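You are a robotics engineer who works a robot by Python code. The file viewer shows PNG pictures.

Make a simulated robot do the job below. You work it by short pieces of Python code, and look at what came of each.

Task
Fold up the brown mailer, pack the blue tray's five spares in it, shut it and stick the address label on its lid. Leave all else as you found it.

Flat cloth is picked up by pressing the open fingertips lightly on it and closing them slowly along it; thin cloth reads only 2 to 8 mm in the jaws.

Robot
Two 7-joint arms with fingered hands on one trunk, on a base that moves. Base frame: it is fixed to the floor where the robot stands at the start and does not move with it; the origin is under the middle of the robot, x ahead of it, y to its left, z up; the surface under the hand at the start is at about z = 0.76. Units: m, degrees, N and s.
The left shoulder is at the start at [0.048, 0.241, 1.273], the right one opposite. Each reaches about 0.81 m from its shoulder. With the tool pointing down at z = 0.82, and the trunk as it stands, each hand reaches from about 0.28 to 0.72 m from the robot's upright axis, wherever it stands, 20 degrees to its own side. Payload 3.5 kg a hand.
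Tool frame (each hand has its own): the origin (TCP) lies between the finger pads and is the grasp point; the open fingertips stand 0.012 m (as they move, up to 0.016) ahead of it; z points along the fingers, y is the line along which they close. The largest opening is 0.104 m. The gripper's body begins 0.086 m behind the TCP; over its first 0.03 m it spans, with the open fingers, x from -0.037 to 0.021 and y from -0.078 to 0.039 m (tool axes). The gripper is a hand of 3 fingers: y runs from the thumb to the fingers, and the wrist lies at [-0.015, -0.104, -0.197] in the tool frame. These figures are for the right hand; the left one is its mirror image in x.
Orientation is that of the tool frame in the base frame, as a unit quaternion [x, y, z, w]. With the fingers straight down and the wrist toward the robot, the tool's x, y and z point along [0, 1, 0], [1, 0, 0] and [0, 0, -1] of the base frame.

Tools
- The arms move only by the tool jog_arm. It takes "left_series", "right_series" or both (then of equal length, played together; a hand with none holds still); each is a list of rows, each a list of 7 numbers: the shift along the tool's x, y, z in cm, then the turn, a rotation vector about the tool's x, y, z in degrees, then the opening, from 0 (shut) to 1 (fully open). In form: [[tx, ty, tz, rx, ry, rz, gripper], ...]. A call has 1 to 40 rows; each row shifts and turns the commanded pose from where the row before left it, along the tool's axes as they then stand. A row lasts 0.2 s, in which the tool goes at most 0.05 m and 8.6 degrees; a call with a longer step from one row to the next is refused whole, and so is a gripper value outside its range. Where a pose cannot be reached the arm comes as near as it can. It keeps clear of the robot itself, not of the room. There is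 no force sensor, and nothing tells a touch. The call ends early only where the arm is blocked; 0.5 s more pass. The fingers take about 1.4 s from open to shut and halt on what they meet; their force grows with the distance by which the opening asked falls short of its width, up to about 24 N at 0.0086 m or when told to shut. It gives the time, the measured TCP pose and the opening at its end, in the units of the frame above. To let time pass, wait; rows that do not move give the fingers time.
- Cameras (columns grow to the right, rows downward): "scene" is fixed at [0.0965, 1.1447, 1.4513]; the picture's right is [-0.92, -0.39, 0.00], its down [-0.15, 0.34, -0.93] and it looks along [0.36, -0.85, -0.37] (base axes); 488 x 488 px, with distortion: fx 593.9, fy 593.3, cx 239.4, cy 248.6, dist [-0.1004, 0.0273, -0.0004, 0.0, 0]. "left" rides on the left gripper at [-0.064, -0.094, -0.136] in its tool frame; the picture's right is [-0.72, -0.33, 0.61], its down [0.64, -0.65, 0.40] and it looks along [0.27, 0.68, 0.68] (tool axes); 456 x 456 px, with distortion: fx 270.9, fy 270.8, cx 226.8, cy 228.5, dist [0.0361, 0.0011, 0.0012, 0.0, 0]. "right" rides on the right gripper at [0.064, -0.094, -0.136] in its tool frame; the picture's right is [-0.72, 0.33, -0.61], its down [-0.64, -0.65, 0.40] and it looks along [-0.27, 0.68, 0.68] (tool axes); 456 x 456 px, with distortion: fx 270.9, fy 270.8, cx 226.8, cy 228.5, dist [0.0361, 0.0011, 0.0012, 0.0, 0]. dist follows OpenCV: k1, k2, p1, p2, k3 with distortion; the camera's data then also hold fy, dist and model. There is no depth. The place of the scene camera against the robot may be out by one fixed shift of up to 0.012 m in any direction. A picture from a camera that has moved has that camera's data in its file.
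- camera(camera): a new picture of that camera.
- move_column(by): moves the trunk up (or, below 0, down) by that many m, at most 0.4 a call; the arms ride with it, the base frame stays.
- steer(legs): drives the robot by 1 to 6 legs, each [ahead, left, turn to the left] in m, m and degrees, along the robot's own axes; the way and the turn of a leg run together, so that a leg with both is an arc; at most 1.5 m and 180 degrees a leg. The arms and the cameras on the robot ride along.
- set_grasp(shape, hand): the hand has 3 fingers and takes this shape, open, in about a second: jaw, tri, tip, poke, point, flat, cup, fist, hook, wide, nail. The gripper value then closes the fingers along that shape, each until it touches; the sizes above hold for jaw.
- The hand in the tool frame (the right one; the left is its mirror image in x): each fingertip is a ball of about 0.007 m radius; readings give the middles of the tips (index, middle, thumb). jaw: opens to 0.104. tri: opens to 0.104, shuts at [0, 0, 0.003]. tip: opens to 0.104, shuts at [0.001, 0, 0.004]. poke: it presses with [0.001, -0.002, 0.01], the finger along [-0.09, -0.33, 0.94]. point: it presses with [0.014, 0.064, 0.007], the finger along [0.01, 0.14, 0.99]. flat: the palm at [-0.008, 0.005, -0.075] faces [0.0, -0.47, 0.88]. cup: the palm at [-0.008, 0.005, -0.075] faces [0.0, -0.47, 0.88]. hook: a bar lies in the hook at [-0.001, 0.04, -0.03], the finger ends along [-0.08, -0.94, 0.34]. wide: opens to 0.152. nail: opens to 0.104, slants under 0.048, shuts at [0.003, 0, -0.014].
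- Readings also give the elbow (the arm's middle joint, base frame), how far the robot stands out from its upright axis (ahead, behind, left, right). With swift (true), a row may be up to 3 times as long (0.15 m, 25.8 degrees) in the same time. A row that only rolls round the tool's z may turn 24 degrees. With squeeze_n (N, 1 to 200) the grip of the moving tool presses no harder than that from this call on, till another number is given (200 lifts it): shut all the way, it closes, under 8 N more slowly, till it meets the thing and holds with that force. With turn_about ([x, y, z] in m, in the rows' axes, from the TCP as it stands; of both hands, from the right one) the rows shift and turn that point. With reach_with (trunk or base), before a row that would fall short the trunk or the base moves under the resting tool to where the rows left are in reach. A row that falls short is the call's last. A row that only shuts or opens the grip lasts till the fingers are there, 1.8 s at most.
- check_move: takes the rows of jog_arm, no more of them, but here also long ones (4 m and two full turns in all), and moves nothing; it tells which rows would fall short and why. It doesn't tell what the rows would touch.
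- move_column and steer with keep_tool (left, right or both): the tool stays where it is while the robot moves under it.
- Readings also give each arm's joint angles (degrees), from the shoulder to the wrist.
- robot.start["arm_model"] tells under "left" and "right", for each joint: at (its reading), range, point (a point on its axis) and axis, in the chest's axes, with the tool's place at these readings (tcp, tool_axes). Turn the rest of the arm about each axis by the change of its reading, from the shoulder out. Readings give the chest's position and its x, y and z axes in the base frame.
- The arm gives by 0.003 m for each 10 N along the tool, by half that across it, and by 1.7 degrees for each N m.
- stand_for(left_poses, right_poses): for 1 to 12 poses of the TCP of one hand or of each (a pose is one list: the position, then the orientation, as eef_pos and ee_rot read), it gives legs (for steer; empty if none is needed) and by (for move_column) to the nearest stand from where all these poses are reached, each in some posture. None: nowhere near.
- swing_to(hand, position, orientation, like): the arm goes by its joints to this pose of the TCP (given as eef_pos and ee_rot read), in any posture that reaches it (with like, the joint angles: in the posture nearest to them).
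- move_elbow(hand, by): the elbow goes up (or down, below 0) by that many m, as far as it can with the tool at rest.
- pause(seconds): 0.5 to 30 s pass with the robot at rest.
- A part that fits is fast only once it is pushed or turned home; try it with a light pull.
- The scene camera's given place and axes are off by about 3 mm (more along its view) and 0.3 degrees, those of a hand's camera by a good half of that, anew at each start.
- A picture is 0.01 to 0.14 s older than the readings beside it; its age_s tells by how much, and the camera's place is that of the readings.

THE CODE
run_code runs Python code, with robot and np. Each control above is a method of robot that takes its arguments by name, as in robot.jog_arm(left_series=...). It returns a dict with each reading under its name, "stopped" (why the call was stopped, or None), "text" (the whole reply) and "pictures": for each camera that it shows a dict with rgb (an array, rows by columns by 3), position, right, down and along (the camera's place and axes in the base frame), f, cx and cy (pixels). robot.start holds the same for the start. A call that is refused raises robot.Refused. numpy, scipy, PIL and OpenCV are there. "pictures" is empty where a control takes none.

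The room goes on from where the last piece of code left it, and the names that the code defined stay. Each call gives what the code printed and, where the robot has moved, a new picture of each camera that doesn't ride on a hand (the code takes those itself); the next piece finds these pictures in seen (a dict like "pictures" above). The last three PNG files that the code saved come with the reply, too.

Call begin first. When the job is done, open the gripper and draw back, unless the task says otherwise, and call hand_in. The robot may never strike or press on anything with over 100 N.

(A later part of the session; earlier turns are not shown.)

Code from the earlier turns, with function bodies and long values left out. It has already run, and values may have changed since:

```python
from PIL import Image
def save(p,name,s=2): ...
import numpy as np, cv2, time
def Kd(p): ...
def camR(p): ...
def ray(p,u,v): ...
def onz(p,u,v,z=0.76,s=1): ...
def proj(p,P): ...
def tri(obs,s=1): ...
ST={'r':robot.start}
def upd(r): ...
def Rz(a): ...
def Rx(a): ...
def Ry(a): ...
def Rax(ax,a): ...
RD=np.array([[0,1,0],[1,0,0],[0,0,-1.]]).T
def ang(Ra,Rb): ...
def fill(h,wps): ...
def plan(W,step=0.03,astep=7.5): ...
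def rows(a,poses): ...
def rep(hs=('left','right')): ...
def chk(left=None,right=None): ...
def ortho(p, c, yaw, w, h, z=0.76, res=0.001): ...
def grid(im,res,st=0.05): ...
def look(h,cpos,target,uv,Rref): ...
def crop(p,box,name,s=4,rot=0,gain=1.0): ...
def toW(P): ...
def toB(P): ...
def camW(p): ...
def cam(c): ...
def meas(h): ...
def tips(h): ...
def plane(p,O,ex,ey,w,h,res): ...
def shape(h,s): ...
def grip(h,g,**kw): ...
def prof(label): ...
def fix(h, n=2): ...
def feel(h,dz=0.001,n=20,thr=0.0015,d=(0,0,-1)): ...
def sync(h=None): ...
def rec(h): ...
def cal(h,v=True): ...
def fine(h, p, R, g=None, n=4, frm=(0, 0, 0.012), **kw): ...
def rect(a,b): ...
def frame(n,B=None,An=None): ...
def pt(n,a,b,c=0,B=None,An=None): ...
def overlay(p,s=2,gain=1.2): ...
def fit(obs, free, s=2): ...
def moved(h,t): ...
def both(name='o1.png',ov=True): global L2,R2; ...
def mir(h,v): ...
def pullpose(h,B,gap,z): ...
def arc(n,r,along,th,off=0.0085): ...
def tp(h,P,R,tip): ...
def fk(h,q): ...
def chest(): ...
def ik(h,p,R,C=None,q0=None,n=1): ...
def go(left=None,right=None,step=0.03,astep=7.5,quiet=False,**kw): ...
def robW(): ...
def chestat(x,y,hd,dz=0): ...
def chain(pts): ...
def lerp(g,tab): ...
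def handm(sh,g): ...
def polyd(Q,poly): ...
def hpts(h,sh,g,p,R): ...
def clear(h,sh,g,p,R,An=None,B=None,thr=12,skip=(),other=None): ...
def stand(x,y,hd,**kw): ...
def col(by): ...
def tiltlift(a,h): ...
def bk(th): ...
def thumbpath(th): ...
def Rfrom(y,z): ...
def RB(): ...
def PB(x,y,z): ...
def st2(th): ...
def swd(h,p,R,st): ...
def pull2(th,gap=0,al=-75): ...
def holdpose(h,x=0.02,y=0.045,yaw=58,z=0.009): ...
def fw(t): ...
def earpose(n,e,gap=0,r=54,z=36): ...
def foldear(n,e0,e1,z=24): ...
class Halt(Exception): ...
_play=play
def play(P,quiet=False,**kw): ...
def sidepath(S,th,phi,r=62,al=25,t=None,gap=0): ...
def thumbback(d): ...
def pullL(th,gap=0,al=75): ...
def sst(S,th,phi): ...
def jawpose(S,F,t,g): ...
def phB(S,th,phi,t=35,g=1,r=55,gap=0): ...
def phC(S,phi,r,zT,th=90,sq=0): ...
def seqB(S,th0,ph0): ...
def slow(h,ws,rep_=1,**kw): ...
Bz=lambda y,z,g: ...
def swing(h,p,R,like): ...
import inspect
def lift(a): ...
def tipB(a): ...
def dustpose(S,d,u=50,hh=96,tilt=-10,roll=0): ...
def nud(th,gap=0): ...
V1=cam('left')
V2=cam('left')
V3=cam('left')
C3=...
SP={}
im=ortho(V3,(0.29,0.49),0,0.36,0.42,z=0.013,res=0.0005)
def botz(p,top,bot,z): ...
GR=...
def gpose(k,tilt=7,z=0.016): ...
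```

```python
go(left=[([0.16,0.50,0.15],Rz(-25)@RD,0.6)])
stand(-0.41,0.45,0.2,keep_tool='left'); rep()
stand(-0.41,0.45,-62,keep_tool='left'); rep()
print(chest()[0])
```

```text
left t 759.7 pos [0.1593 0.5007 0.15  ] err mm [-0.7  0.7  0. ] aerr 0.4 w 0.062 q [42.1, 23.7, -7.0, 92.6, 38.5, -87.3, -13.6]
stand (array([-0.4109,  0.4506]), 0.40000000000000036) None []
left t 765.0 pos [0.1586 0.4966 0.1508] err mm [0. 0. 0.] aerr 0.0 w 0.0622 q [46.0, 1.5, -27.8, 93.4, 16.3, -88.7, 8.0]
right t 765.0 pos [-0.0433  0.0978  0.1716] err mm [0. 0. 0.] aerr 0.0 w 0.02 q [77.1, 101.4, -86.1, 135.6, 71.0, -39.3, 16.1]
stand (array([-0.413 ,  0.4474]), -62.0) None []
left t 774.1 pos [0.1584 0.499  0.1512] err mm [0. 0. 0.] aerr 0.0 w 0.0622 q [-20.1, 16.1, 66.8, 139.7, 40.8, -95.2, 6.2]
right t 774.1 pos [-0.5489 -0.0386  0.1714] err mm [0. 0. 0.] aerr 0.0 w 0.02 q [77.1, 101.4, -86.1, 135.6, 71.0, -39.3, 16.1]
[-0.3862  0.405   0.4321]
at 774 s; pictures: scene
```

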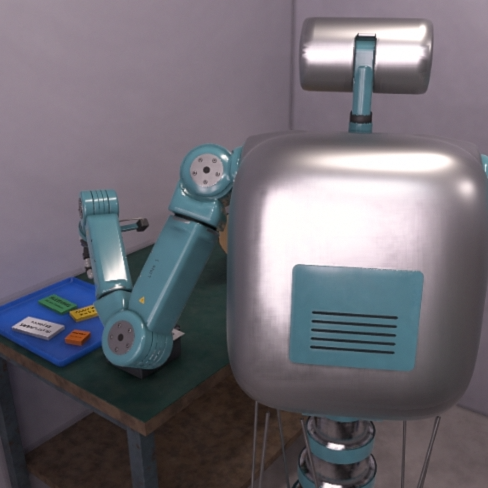

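```python
def elb(h='left'): return np.round(toW(ST['r'][h+'_elbow']),3)
print(elb())
def drawP(p,polys,col=(0,255,255)):
    im=cv2.resize(np.clip(np.asarray(p['rgb'])*1.25,0,255).astype(np.uint8),None,fx=2,fy=2,interpolation=cv2.INTER_CUBIC)
    for P in polys:
        uv=(proj(p,np.array(P))+.5)*2-.5; cv2.polylines(im,[np.round(uv*16).astype(np.int32)],True,col,1,cv2.LINE_AA,4)
    return im
Pp,Rp_=gpose('green'); Pp=Pp+[-0.003,0,0]
ws=[([0.25,0.48,0.11],Rz(-60)@Rx(4)@RD,0.65),(Pp+[0,0,0.035],Rp_,0.65)]
r=chk(left=ws+[(Pp,Rp_,0.65)])
go(left=ws[:1]); print(elb()); go(left=ws[1:]); print(elb())
upd(robot.pause(seconds=0.6)); V=cam('left'); Image.fromarray(drawP(V,[SP[k]['P'] for k in SP])).save('v.png'); print(tips('left'))
```

```text
[-0.127  0.66   0.174]
every row is in reach
left fingertips at the last pose, as now bent (base frame): [[1.013, 0.07, 0.771], [1.03, 0.065, 0.773], [1.041, 0.142, 0.772]]
left t 775.6 pos [0.2483 0.4816 0.1111] err mm [-1.7  1.6  1.1] aerr 0.2 w 0.0682 q [-18.8, 33.2, 60.4, 107.6, 61.2, -81.5, -32.3]
[-0.046  0.67   0.208]
left t 777.3 pos [0.3701 0.4673 0.0501] err mm [-1.9 -1.2 -0.9] aerr 0.3 w 0.0688 q [15.0, 57.8, 31.0, 40.1, 78.6, -79.3, -92.7]
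[0.09  0.589 0.286]
[[0.3634 0.4269 0.0456]
 [0.3803 0.426  0.0479]
 [0.3723 0.5078 0.047 ]]
at 778 s; pictures: scene, v.png
```

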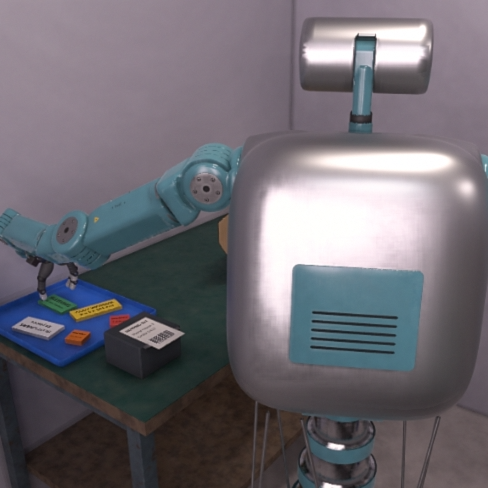

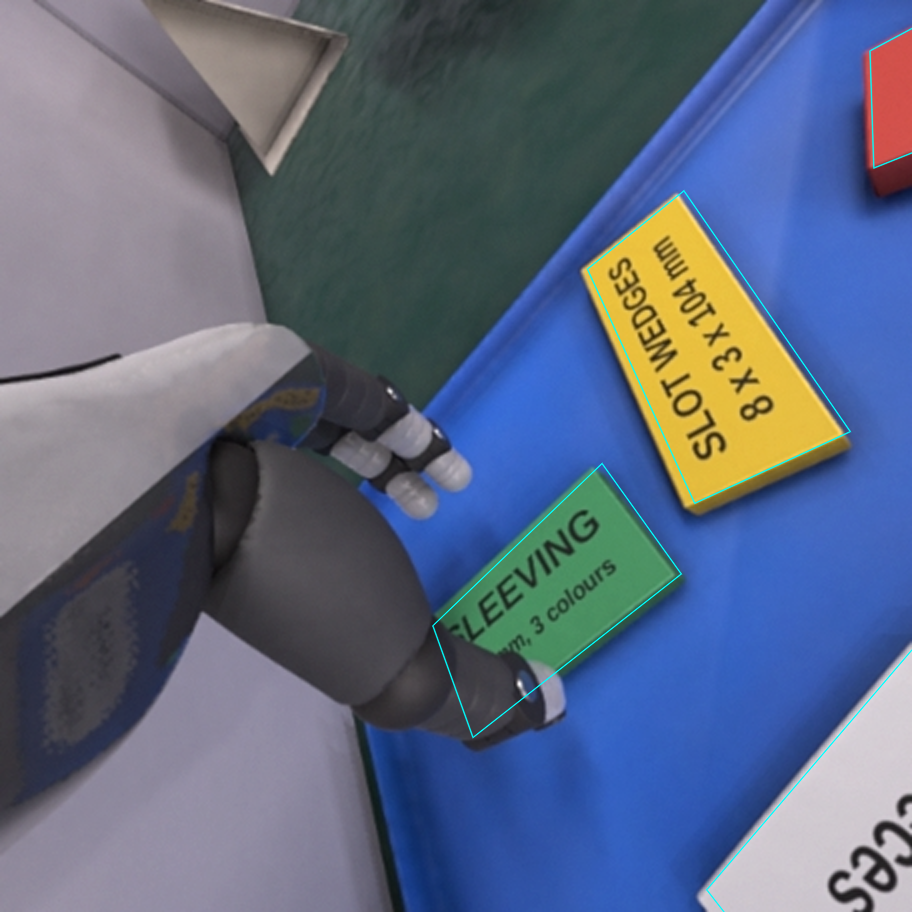

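```python
Pp=Pp+[0.001,0.0005,0]
fine('left',Pp+[0,0,0.005],Rp_,0.65,n=3,frm=(0,0,0.015))
for z in (0.019,0.017,0.0155,0.014):
    go(left=[([Pp[0],Pp[1],z],Rp_,0.65)],quiet=True); upd(robot.pause(seconds=0.5)); print(z,np.round(meas('left')[0],4),np.round(tips('left')[:,2],4))
V=cam('left'); Image.fromarray(drawP(V,[SP[k]['P'] for k in SP])).save('v.png')
```

```text
cal left 3 [-2.1 -0.3 -0.1] 0.33
0.019 [0.3726 0.4689 0.0185] [0.0136 0.0159 0.016 ]
0.017 [0.3736 0.4673 0.0182] [0.0133 0.0156 0.0157]
0.0155 [0.3734 0.4688 0.0175] [0.0129 0.015  0.0149]
0.014 [0.3734 0.4686 0.0172] [0.0127 0.0149 0.0143]
at 786 s; pictures: scene, v.png
```

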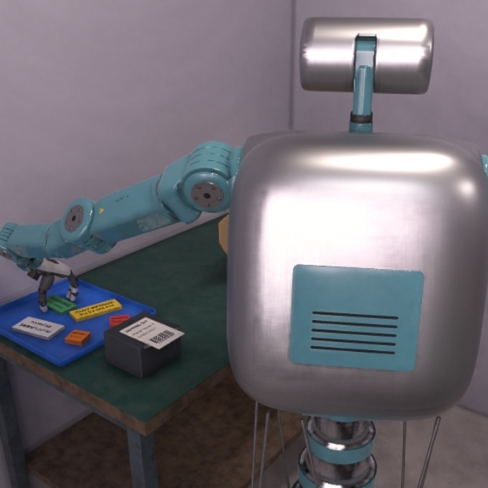

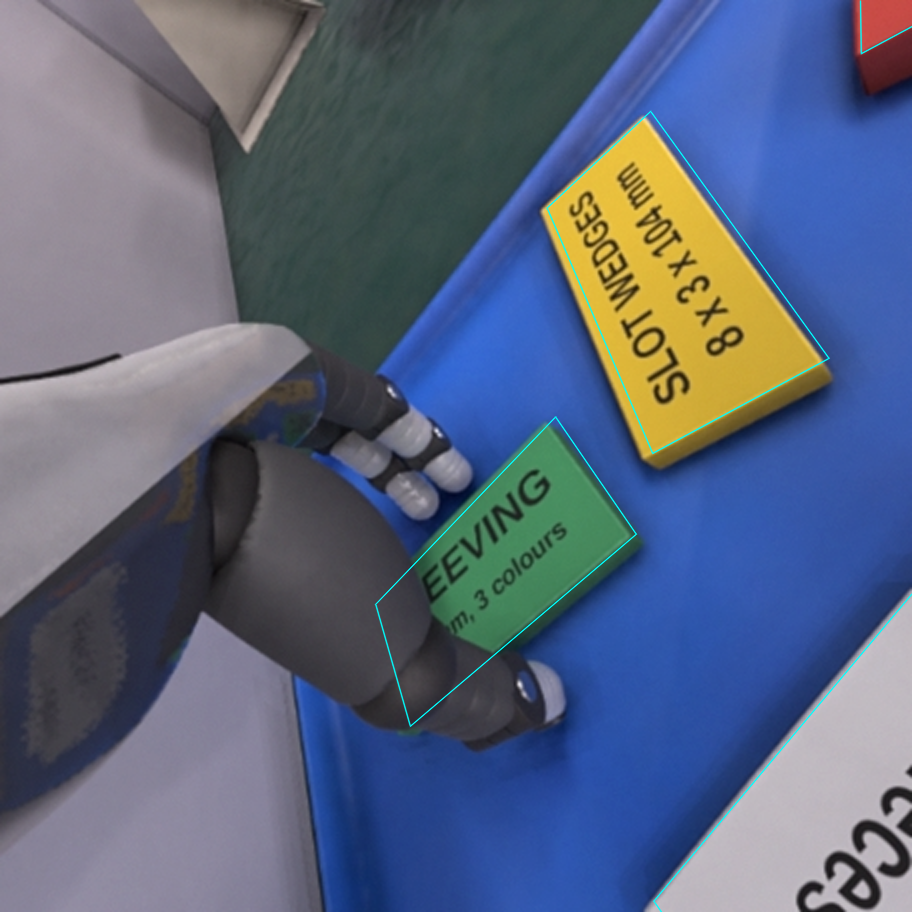

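```python
Rp_=Rz(GR['green'][0])@Ry(-0.8)@Rx(3)@RD
go(left=[([Pp[0],Pp[1]+0.001,0.0148],Rp_,0.65)],astep=2); upd(robot.pause(seconds=0.5)); print(np.round(tips('left'),4))
grip('left',0,squeeze_n=8); upd(robot.pause(seconds=0.5)); rep(['left']); print(np.round(tips('left'),4))
go(left=[([Pp[0],Pp[1],0.022],Rp_,0)],step=0.003); go(left=[([Pp[0]-0.01,Pp[1],0.045],Rp_,0)],step=0.008)
V=cam('left'); Image.fromarray(drawP(V,[SP[k]['P'] for k in SP])).save('v.png')
```

```text
left t 786.9 pos [0.3714 0.4676 0.0163] err mm [-1.6 -2.4  1.5] aerr 2.9 w 0.0689 q [40.4, 59.3, 20.0, 9.1, 70.4, -75.9, -110.4]
[[0.3644 0.4262 0.0108]
 [0.381  0.4258 0.0137]
 [0.3729 0.5092 0.0133]]
left t 788.6 pos [0.3703 0.4676 0.0165] err mm [-2.8 -2.5  1.7] aerr 2.7 w 0.0504 q [40.4, 59.3, 20.1, 9.1, 70.5, -76.0, -110.3]
[[0.3634 0.4343 0.0113]
 [0.3806 0.4396 0.0134]
 [0.3722 0.5022 0.0143]]
left t 789.8 pos [0.3705 0.4674 0.0217] err mm [-2.5 -1.6 -0.3] aerr 2.5 w 0.0443 q [27.8, 58.6, 21.4, 23.4, 78.0, -77.3, -102.2]
left t 791.1 pos [0.3593 0.4674 0.0459] err mm [-3.7 -1.7  0.9] aerr 2.7 w 0.0416 q [12.8, 56.6, 32.6, 43.1, 78.0, -80.3, -90.8]
at 791 s; pictures: scene, v.png
```

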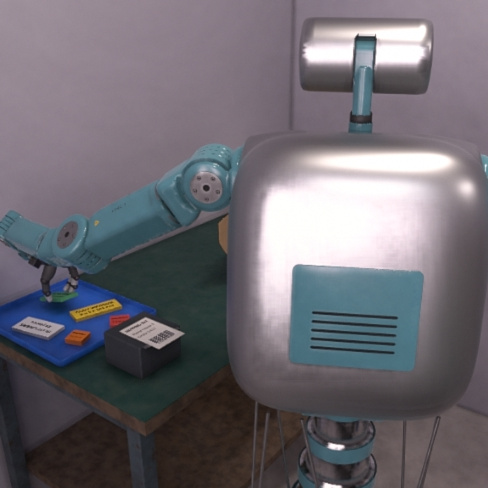

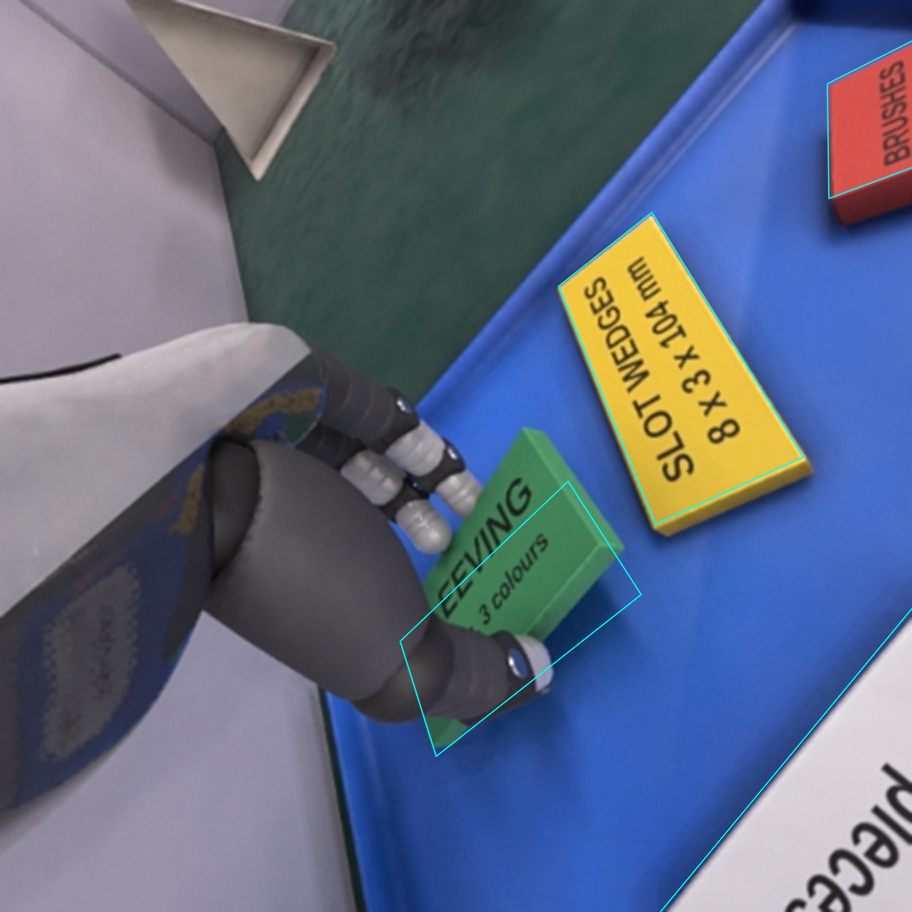

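```python
print(ST['r']['left_fingertips'])
upd(robot.pause(seconds=2)); print(ST['r']['left_fingertips']); Vb=cam('left'); S=cam('scene')
a=cv2.resize(np.asarray(S['rgb'])[250:340,0:130],None,fx=7,fy=7,interpolation=cv2.INTER_CUBIC); Image.fromarray(np.clip(a*1.4,0,255).astype(np.uint8)).save('s.png')
b=np.hstack([cv2.resize(np.asarray(x['rgb'])[190:400,170:340],None,fx=3,fy=3,interpolation=cv2.INTER_CUBIC) for x in (V,Vb)]); Image.fromarray(np.clip(b*1.3,0,255).astype(np.uint8)).save('v.png')
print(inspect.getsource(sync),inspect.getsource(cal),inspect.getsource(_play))
```

```text
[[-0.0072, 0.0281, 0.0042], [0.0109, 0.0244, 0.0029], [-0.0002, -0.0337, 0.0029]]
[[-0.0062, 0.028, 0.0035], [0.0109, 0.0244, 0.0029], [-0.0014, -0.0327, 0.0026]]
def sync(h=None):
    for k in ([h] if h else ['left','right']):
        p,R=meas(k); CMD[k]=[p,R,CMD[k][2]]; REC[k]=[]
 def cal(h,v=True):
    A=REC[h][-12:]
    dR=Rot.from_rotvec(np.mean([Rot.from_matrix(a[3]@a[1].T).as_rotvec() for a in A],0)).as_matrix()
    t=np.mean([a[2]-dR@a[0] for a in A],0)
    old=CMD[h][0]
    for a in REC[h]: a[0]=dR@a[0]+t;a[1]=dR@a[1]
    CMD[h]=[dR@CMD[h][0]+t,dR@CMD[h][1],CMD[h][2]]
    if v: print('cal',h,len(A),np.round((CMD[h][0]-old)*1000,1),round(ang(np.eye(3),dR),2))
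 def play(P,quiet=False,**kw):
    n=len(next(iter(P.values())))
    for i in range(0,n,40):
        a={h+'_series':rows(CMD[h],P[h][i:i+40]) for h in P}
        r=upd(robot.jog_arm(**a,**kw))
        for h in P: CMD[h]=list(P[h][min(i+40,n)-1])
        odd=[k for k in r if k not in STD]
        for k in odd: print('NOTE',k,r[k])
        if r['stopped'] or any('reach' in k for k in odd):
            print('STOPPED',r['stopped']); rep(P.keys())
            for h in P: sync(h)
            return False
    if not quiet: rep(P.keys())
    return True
at 793 s; pictures: scene, s.png, v.png
```

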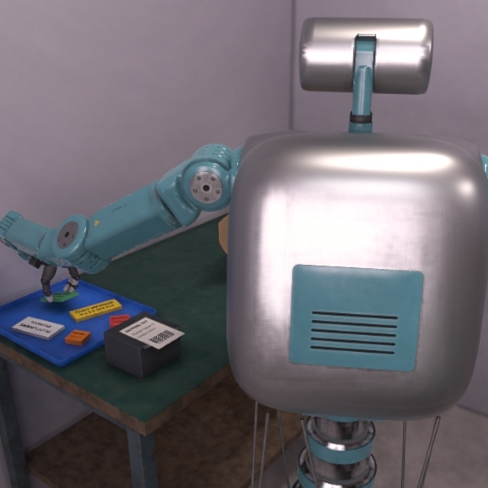

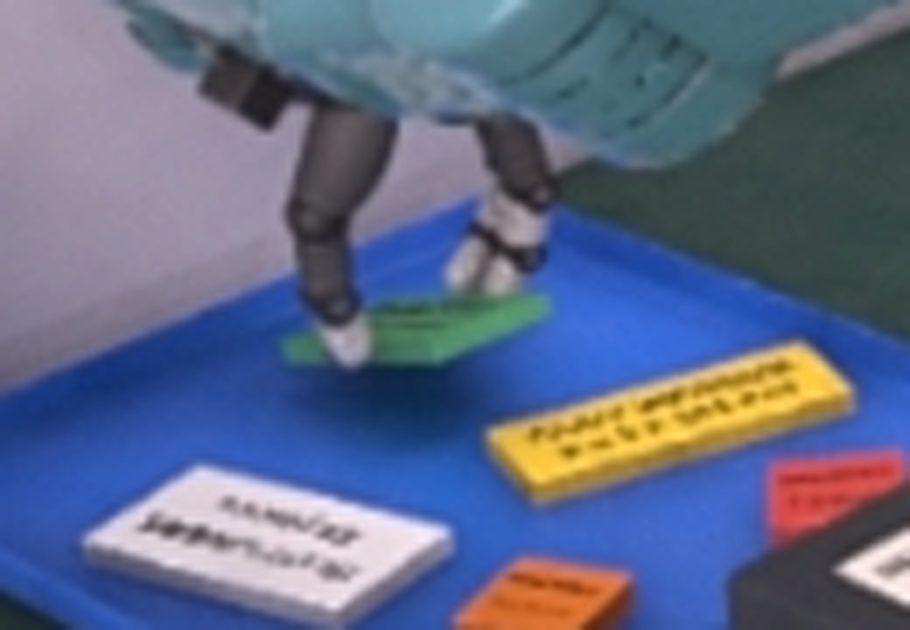

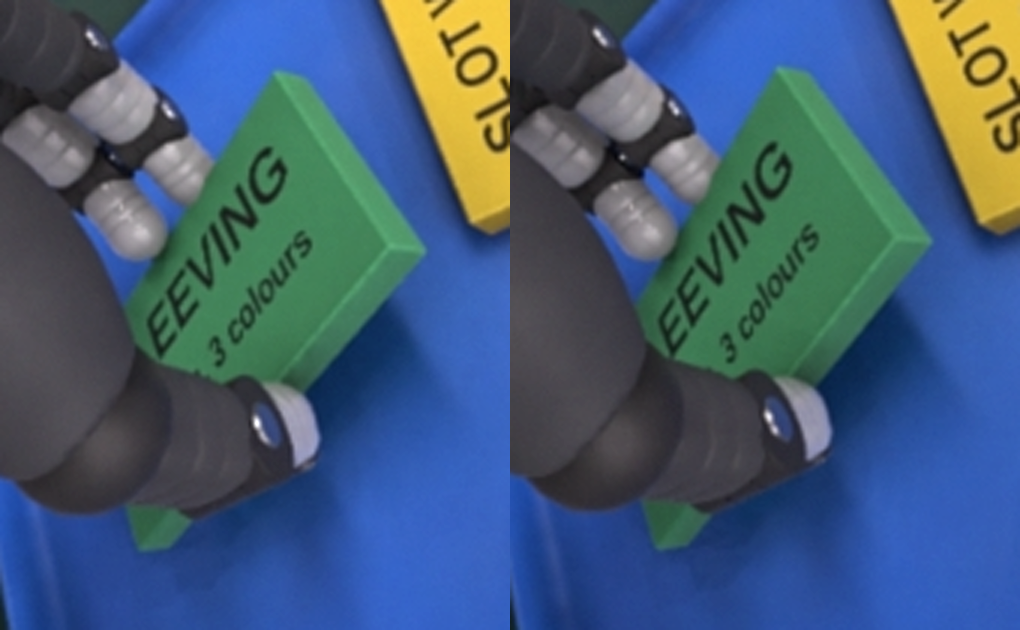

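```python
sync('left')
Rb=RB()@Rz(-90)@Rx(7)@RD
ws=[([0.30,0.46,0.12],Rb),([0.12,0.36,0.16],Rb),([-0.012,0.25,0.16],Rb),(PB(-0.008,0.0,0.155),Rb),(PB(-0.003,-0.04,0.10),Rb)]
r=chk(left=ws+[(PB(0.0,-0.04,0.02),Rb)])
if 'every row' in r['text']:
    go(left=ws,step=0.03); print(ST['r']['left_fingertips'],elb())
    both()
```

```text
left hand would fall short: row 3 (row 3: joint 4 at its end (1 is at the shoulder); short by 0.059 m and 0.0 degrees; another posture of the arm reaches the last pose; with reach_with the robot looks for a place from which the rows are in reach)
left fingertips at the last pose, as now bent (base frame): [[0.527, -0.33, 0.775], [0.543, -0.332, 0.778], [0.548, -0.274, 0.777]]
at 793 s; pictures: scene
```

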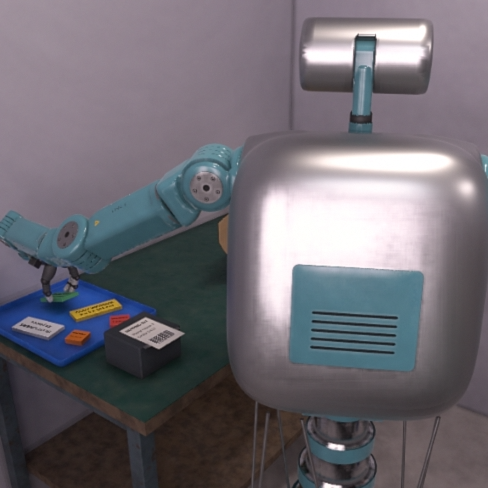

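```python
TRIP=[([0.16,0.36,0.125],Rb),([0.06,0.265,0.125],Rb),([0.0,0.195,0.135],Rb),([-0.003,0.13,0.148],Rb),(PB(-0.005,0.03,0.148),Rb)]
for w in TRIP: print(round(swd('left',w[0],w[1],(*robW()[0],robW()[1])),3),clear('left','jaw',0.5,np.array(w[0]),w[1],thr=40))
ws=[([0.30,0.46,0.11],Rb)]+TRIP+[(PB(-0.003,-0.04,0.10),Rb)]
r=chk(left=ws+[(PB(0.0,-0.04,0.02),Rb)])
if 'every row' in r['text']:
    go(left=ws,step=0.03); print(ST['r']['left_fingertips'],elb())
    both()
```

```text
0.34 
0.277 middle/dustL:38
0.274 
0.319 
0.411 
every row is in reach
left fingertips at the last pose, as now bent (base frame): [[0.527, -0.33, 0.775], [0.543, -0.332, 0.778], [0.548, -0.274, 0.777]]
left t 799.1 pos [-0.0064 -0.0477  0.1032] err mm [ 2.6 -0.4  3.2] aerr 0.2 w 0.0425 q [50.1, 11.1, -30.2, 78.8, 25.1, -73.5, -4.8]
[[-0.0052, 0.027, 0.0041], [0.0098, 0.0237, 0.0026], [-0.0015, -0.032, 0.0037]] [-0.023  0.327  0.221]
at 799 s; pictures: scene, left.png, right.png
```

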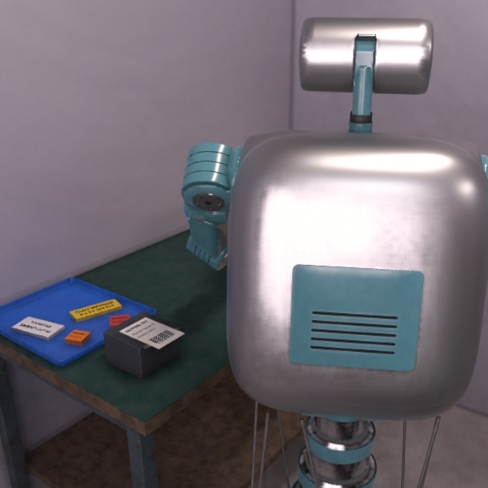

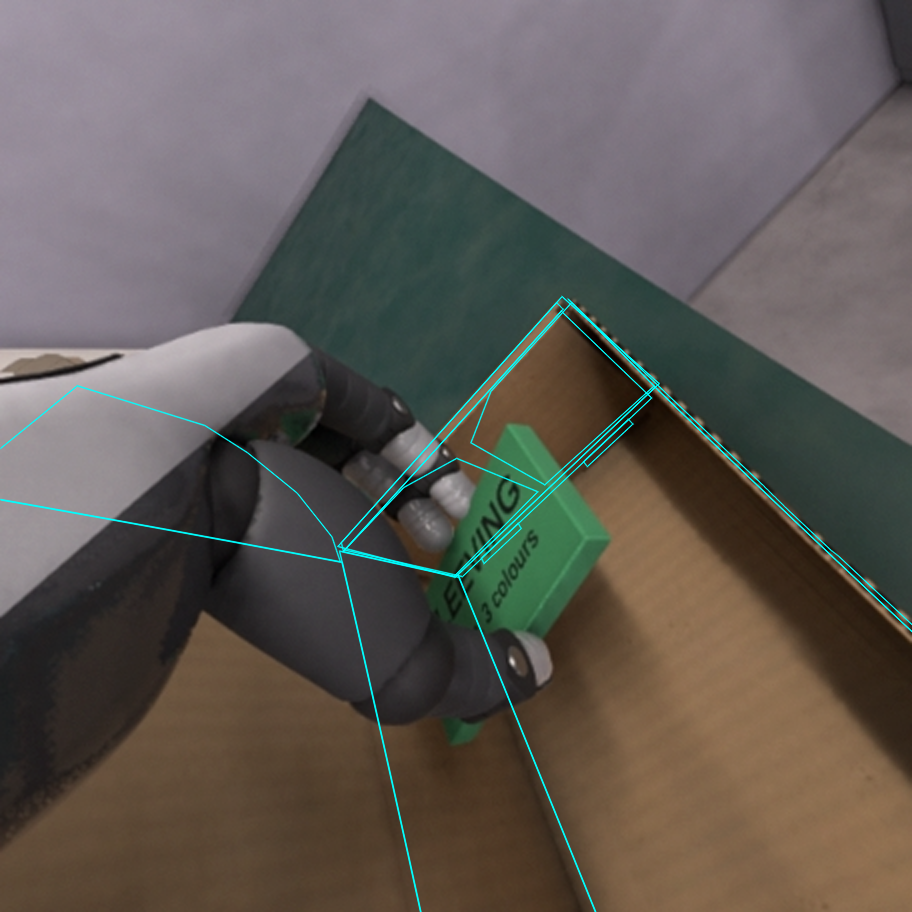

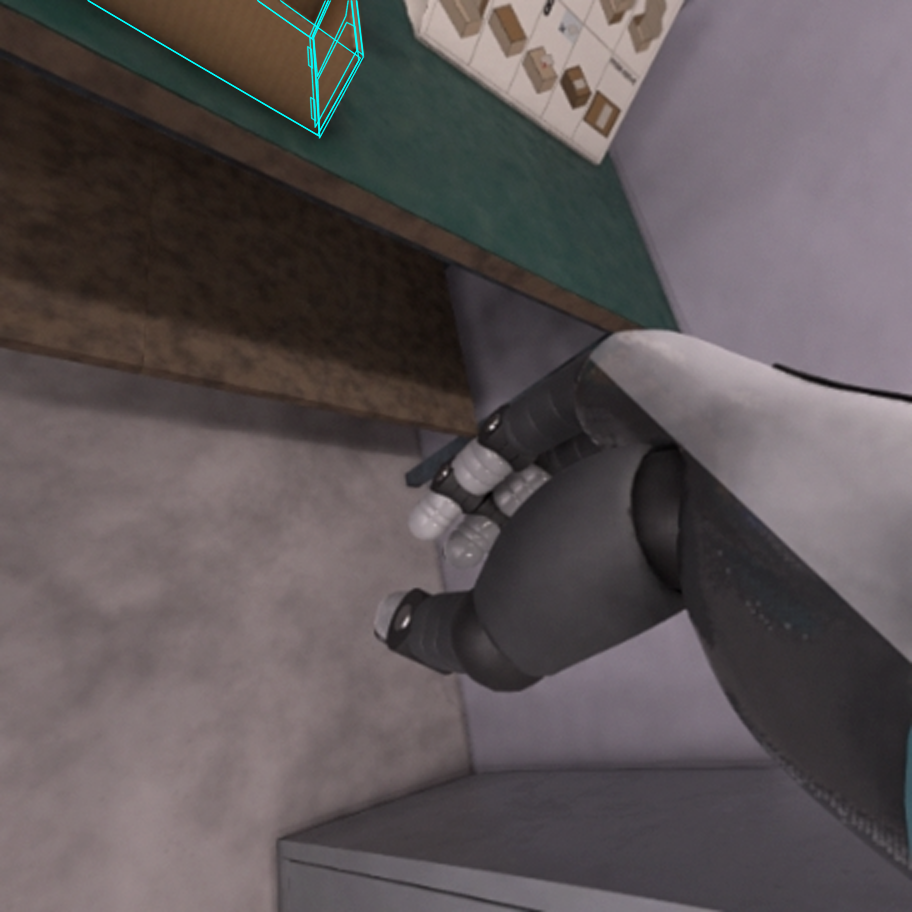

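```python
Rb2=RB()@Rz(-90)@Rx(17)@RD
P=PB(0.004,-0.04,0.0165)
print(clear('left','jaw',0.58,P,Rb2,thr=25))
go(left=[(P+[0,0,0.03],Rb2)],step=0.02); go(left=[(P,Rb2)],step=0.005)
V=cam('left'); Image.fromarray(overlay(V)).save('v.png')
grip('left',0.6)
go(left=[(P+[0,0,0.03],Rb2),(P+[-0.008,0.01,0.09],Rb)],step=0.02)
L2=cam('left'); Image.fromarray(overlay(L2)).save('left.png')
```

```text
index/base:2 index/table:4 thumb/base:4 middle/base:6 thumb/table:6 middle/inR:8 middle/table:8 middle/earBR:11 middle/earFR:13 middle/outR:13 index/inR:17 middle/strR:19 index/earFR:21 index/outR:23 index/earBR:24
left t 800.2 pos [-0.0005 -0.0493  0.0499] err mm [ 1.5 -1.6  3.4] aerr 0.4 w 0.0425 q [47.9, 12.3, -39.9, 74.7, 15.8, -63.3, 0.0]
left t 801.8 pos [ 0.0002 -0.0488  0.0181] err mm [ 2.2 -1.1  1.6] aerr 0.5 w 0.0424 q [46.5, 11.3, -40.5, 69.9, 14.2, -57.7, 0.1]
left t 805.0 pos [-0.0066 -0.0393  0.1053] err mm [ 3.4 -1.6 -1.2] aerr 0.5 w 0.0633 q [50.3, 14.7, -33.6, 81.9, 27.8, -73.1, -1.5]
at 805 s; pictures: scene, v.png, left.png
```

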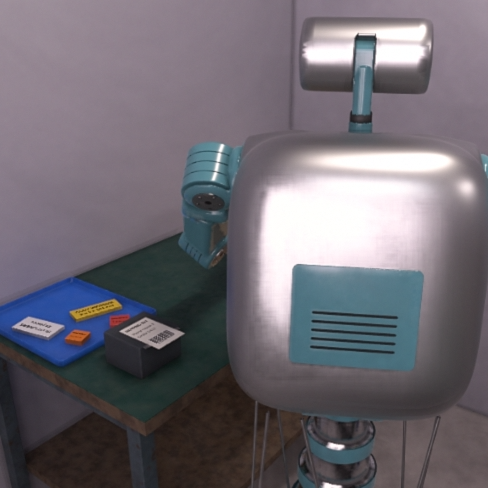

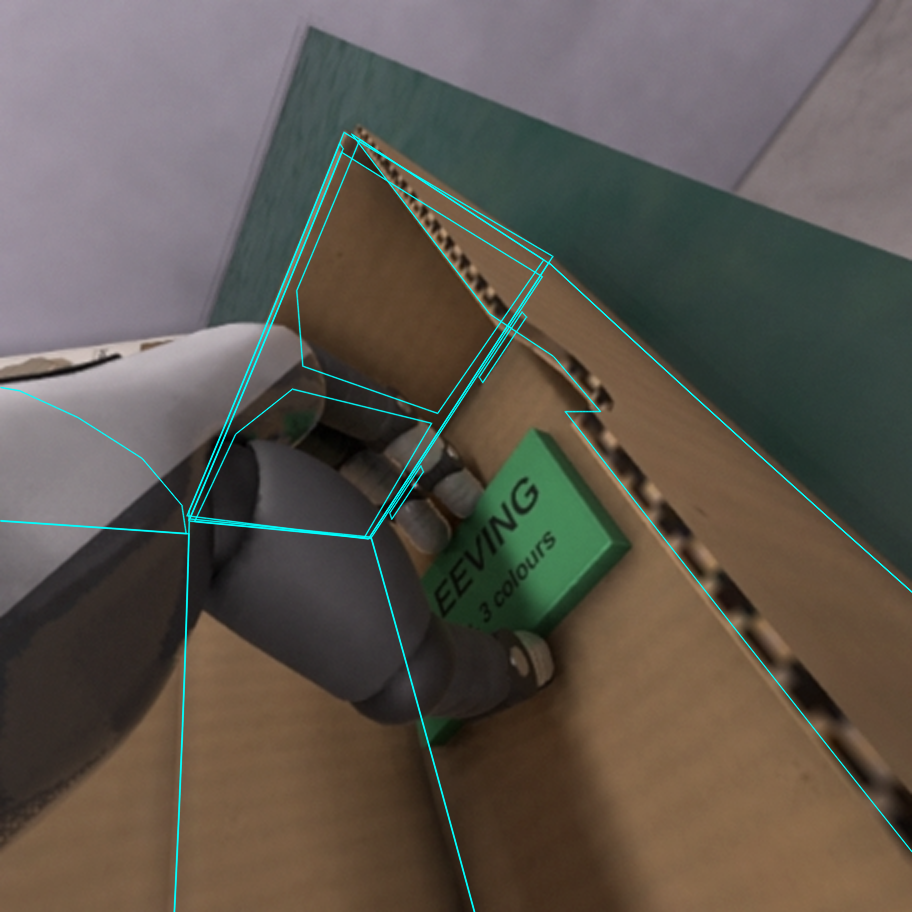

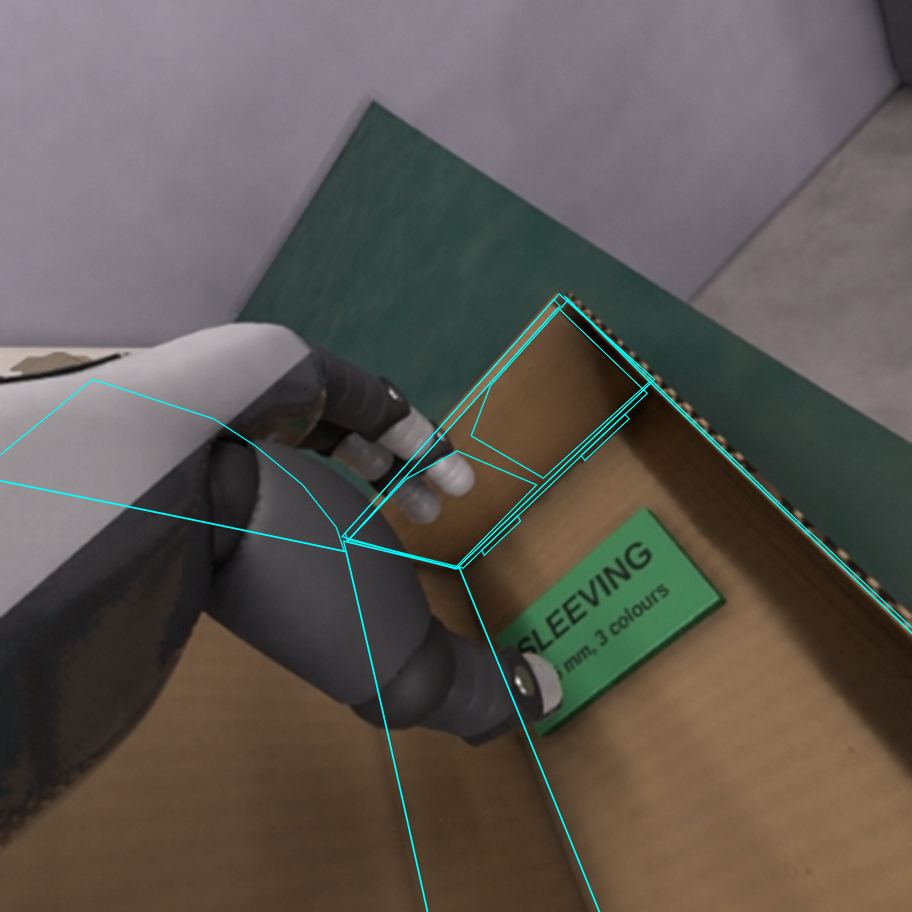

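```python
def inbox(p,px,z): return np.round((np.array([onz(p,u,v,z,2) for u,v in px])-PB(0,0,0))@RB()*1000,1)
print(inbox(L2,[(647,507),(724,599),(542,733)],0.0115))
Pp,Rp_=gpose('white',tilt=0); gO=0.72
Pp=Pp+Rp_[:,1]*0.0015
ws=[(PB(-0.005,-0.02,0.14),Rb)]+TRIP[::-1][1:]+[([0.27,0.5,0.10],Rp_,gO),(Pp+[0,0,0.035],Rp_,gO)]
r=chk(left=ws+[(Pp,Rp_,gO)])
if 'every row' in r['text']:
    go(left=ws,step=0.035); print(elb())
    upd(robot.pause(seconds=0.6)); V=cam('left'); Image.fromarray(drawP(V,[SP[k]['P'] for k in SP if k!='green'])).save('v.png'); print(tips('left'))
```

```text
[[-37.6 -61.7  11.5]
 [-38.6 -12.2  11.5]
 [ 60.6 -11.8  11.5]]
every row is in reach
left fingertips at the last pose, as now bent (base frame): [[0.989, 0.181, 0.77], [1.006, 0.181, 0.77], [0.996, 0.258, 0.77]]
left t 810.5 pos [0.3085 0.5698 0.0487] err mm [-3.2 -1.3 -2.3] aerr 0.4 w 0.0754 q [-25.1, 52.6, 53.5, 60.0, 93.2, -74.9, -76.5]
[0.022 0.684 0.283]
[[0.313  0.5253 0.0451]
 [0.3297 0.5296 0.0456]
 [0.298  0.6128 0.0449]]
at 811 s; pictures: scene, v.png
```

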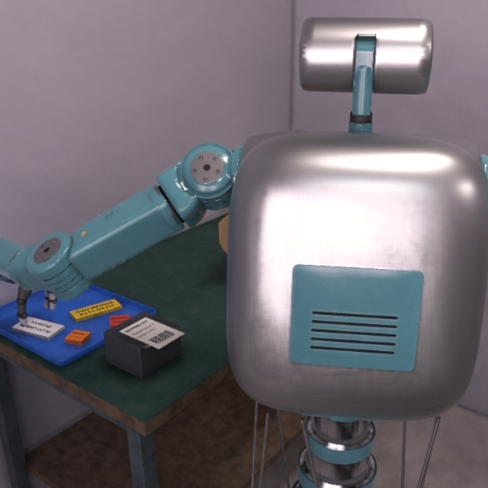

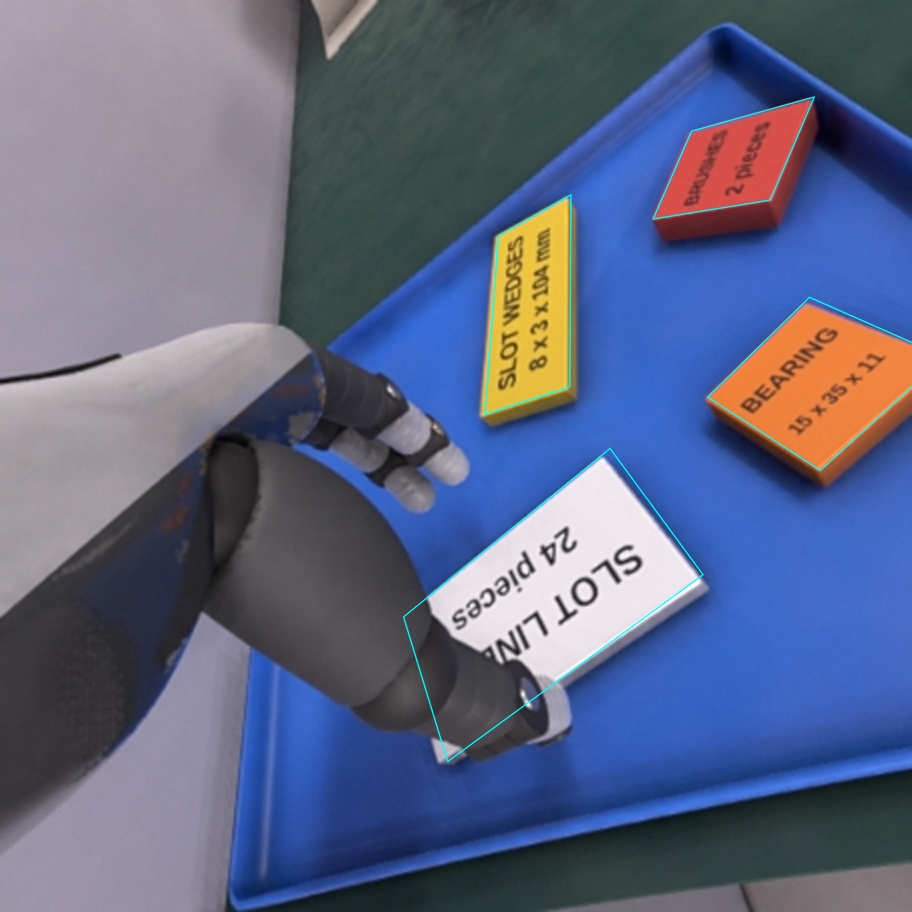

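```python
def pick(Pp,Rp_,gO,z=0.0152,sq=8):
    P=np.array([Pp[0],Pp[1],z])
    fine('left',P+[0,0,0.006],Rp_,gO,n=3,frm=(0,0,0.015))
    go(left=[(P,Rp_,gO)],step=0.003,quiet=True); upd(robot.pause(seconds=0.5)); print('down',np.round(meas('left')[0],4),np.round(tips('left')[:,2],4))
    grip('left',0,squeeze_n=sq); upd(robot.pause(seconds=0.5)); print(ST['r']['left_width'],ST['r']['left_fingertips'])
    go(left=[(P+[0,0,0.008],Rp_,0)],step=0.003,quiet=True); go(left=[(P+[0,0,0.03],Rp_,0)],step=0.008,quiet=True)
    upd(robot.pause(seconds=0.8)); print(ST['r']['left_width'],ST['r']['left_fingertips'])
    V=cam('left'); save(V,'v.png'); return V
V=pick(Pp+[0.0015,0.0015,0],Rp_,gO)
```

```text
cal left 3 [-0.2 -0.8 -1.4] 0.21
down [0.3127 0.5726 0.0159] [0.0124 0.013  0.0121]
0.0559 [[-0.0062, 0.0327, 0.0044], [0.011, 0.032, 0.0038], [0.0005, -0.0382, 0.0034]]
0.0528 [[-0.0057, 0.0322, 0.0044], [0.011, 0.032, 0.0038], [0.0002, -0.0355, 0.0028]]
at 821 s; pictures: scene, v.png
```

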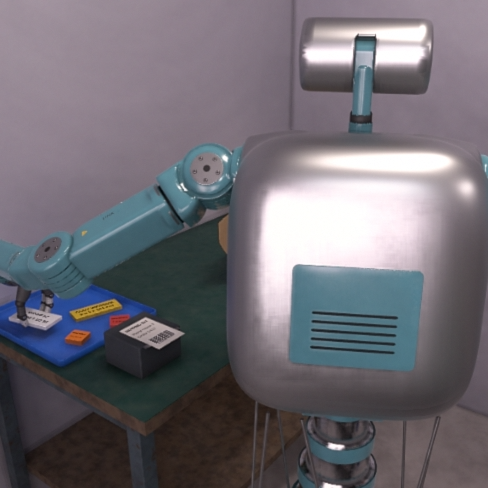

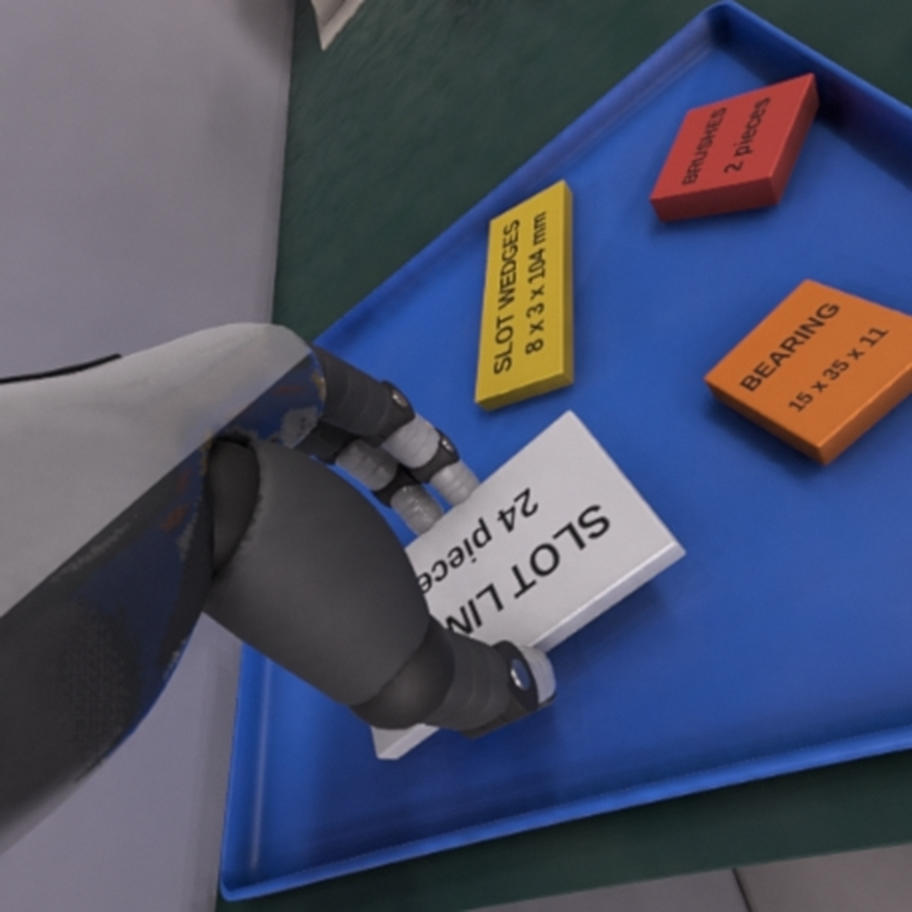

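```python
upd(robot.pause(seconds=2)); print(ST['r']['left_width'],ST['r']['left_fingertips']); Vb=cam('left'); S=cam('scene')
a=cv2.resize(np.asarray(S['rgb'])[270:360,0:130],None,fx=7,fy=7,interpolation=cv2.INTER_CUBIC); Image.fromarray(np.clip(a*1.4,0,255).astype(np.uint8)).save('s.png')
b=np.hstack([cv2.resize(np.asarray(x['rgb'])[190:400,170:350],None,fx=3,fy=3,interpolation=cv2.INTER_CUBIC) for x in (V,Vb)]); Image.fromarray(np.clip(b*1.3,0,255).astype(np.uint8)).save('v.png')
```

```text
0.0528 [[-0.0057, 0.0322, 0.0044], [0.011, 0.032, 0.0038], [0.0002, -0.0355, 0.0028]]
at 823 s; pictures: scene, s.png, v.png
```

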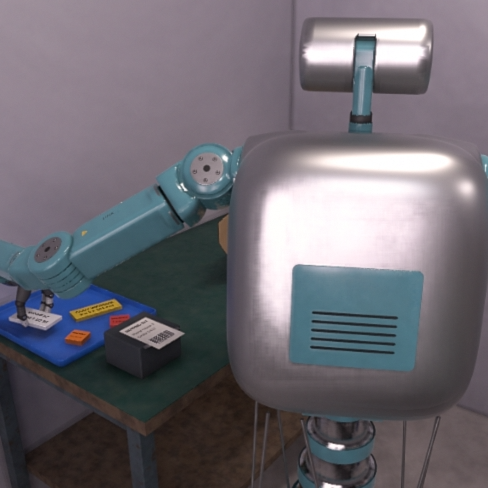

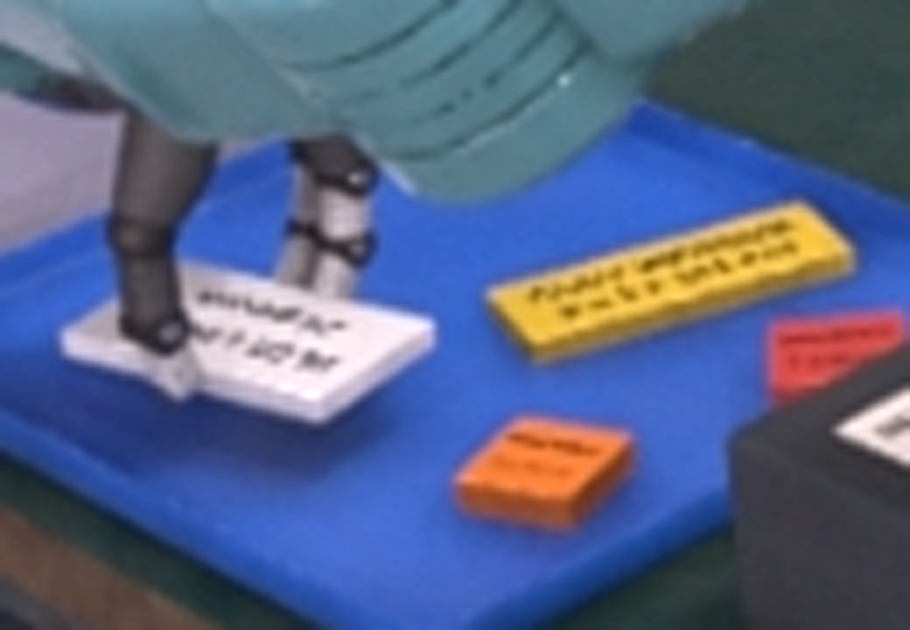

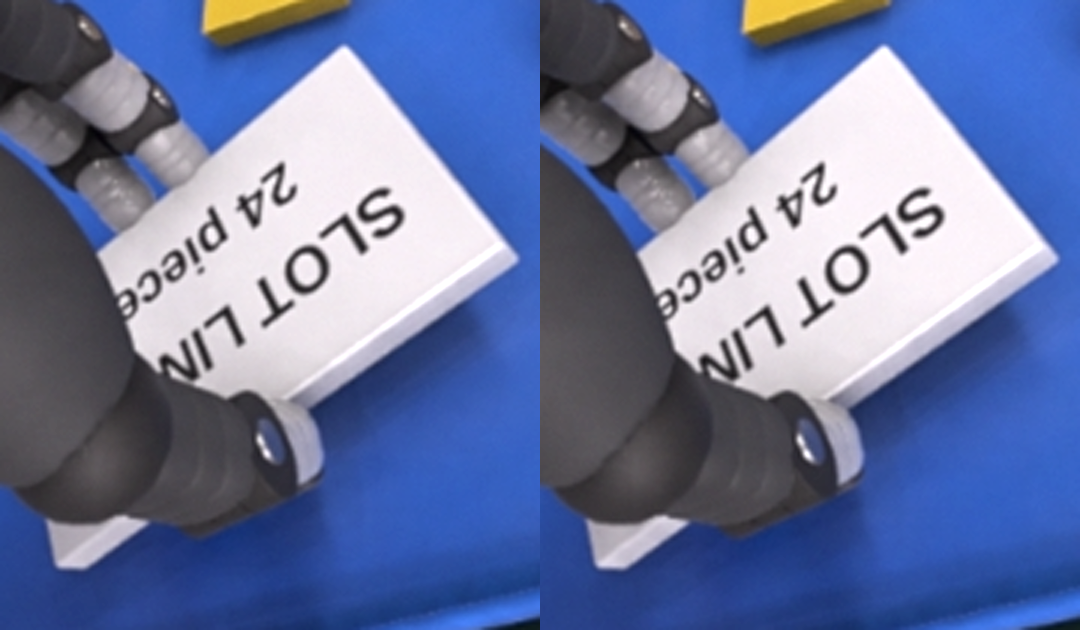

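```python
def inhand(p,px,dz=0.002):
    P,R=meas('left'); return np.round((np.array([onz(p,u,v,P[2]+dz,2) for u,v in px])-P)@R*1000,1)
print(inhand(Vb,[(568,409),(672,543),(378,740)]))
Rw=RB()@Rz(-90)@Rx(4)@RD
ws=[([0.29,0.54,0.10],Rp_)]+TRIP[:4]+[(PB(0.0,0.05,0.14),Rb),(PB(0.003,0.042,0.10),Rw)]
P=PB(0.004,0.042,0.0155)
print(clear('left','jaw',0.66,P,Rw,thr=25))
r=chk(left=ws+[(P,Rw)])
if 'every row' in r['text']:
    go(left=ws,step=0.03); print(ST['r']['left_fingertips'],elb())
    L2=cam('left'); Image.fromarray(overlay(L2)).save('left.png')
```

```text
[[-55.5  20.7  -2. ]
 [-54.9 -34.2  -2. ]
 [ 49.1 -29.9  -2. ]]
index/base:2 middle/base:3 thumb/base:3 index/table:4 middle/table:5 thumb/table:5 thumb/inL:18 thumb/strL:20 thumb/earBL:21 thumb/earFL:22 thumb/outL:23
every row is in reach
left fingertips at the last pose, as now bent (base frame): [[0.552, -0.255, 0.771], [0.568, -0.26, 0.772], [0.577, -0.192, 0.772]]
left t 828.7 pos [0.0032 0.0364 0.0989] err mm [ 2.2  2.1 -1.1] aerr 0.1 w 0.0526 q [40.7, 26.7, -31.6, 99.0, 35.1, -75.3, 2.5]
[[-0.0057, 0.0322, 0.0044], [0.011, 0.032, 0.0038], [0.0001, -0.0373, 0.0032]] [0.021 0.406 0.212]
at 829 s; pictures: scene, left.png
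```

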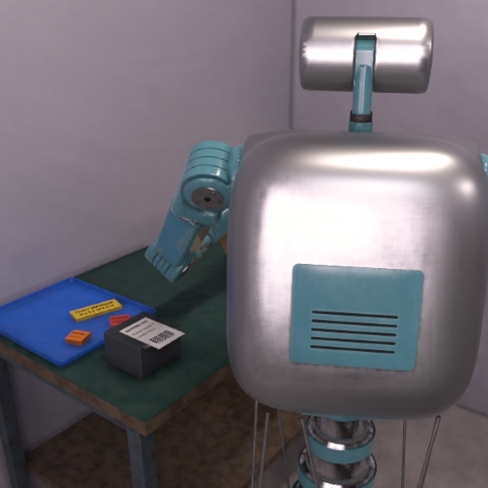

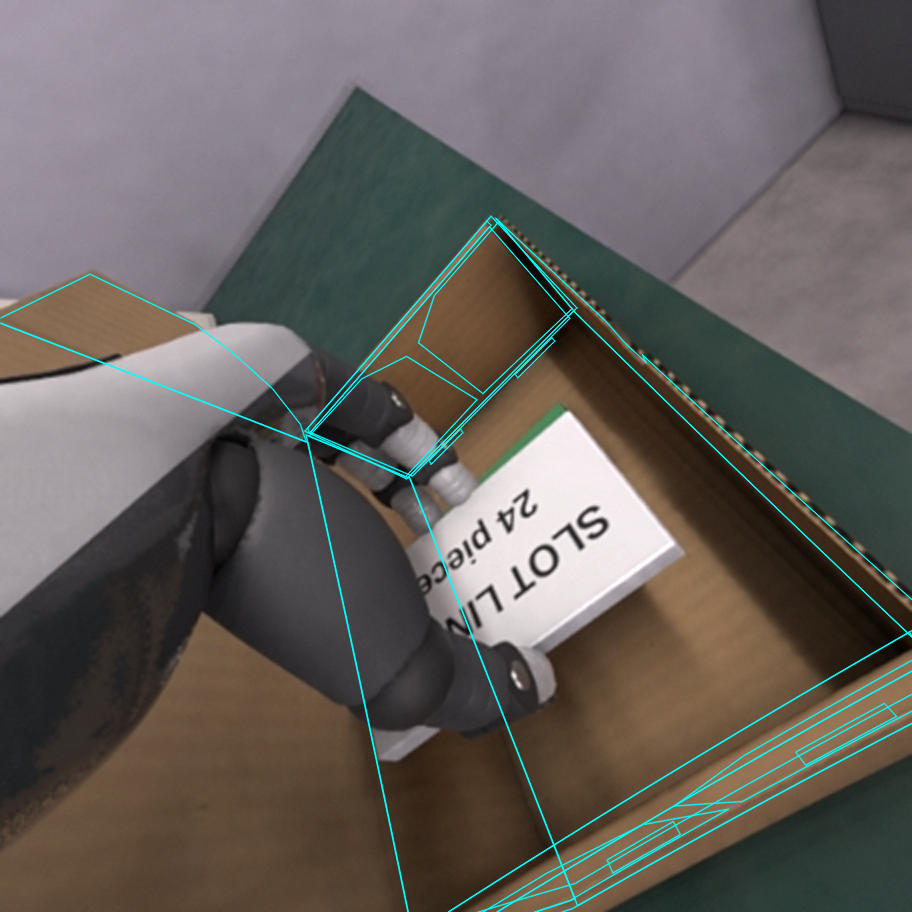

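```python
def place(P,R,gO,up=0.085):
    go(left=[(P+[0,0,0.025],R)],step=0.02,quiet=True); fine('left',P+[0,0,0.004],R,n=2,frm=(0,0,0.012)); go(left=[(P,R)],step=0.003)
    grip('left',gO)
    go(left=[(P+[0,0,0.025],R),(P+[-0.006,0,up],Rb)],step=0.02,quiet=True)
    V=cam('left'); Image.fromarray(overlay(V)).save('left.png'); return V
L2=place(PB(0.005,0.047,0.0155),Rw,0.66)
```

```text
cal left 5 [ 0.2 -0.3  0.1] 0.05
left t 833.2 pos [0.003  0.0379 0.0162] err mm [-0.2 -1.3  0.7] aerr 0.1 w 0.0526 q [34.8, 25.1, -33.6, 89.5, 31.8, -62.0, -1.4]
at 837 s; pictures: scene, left.png
```

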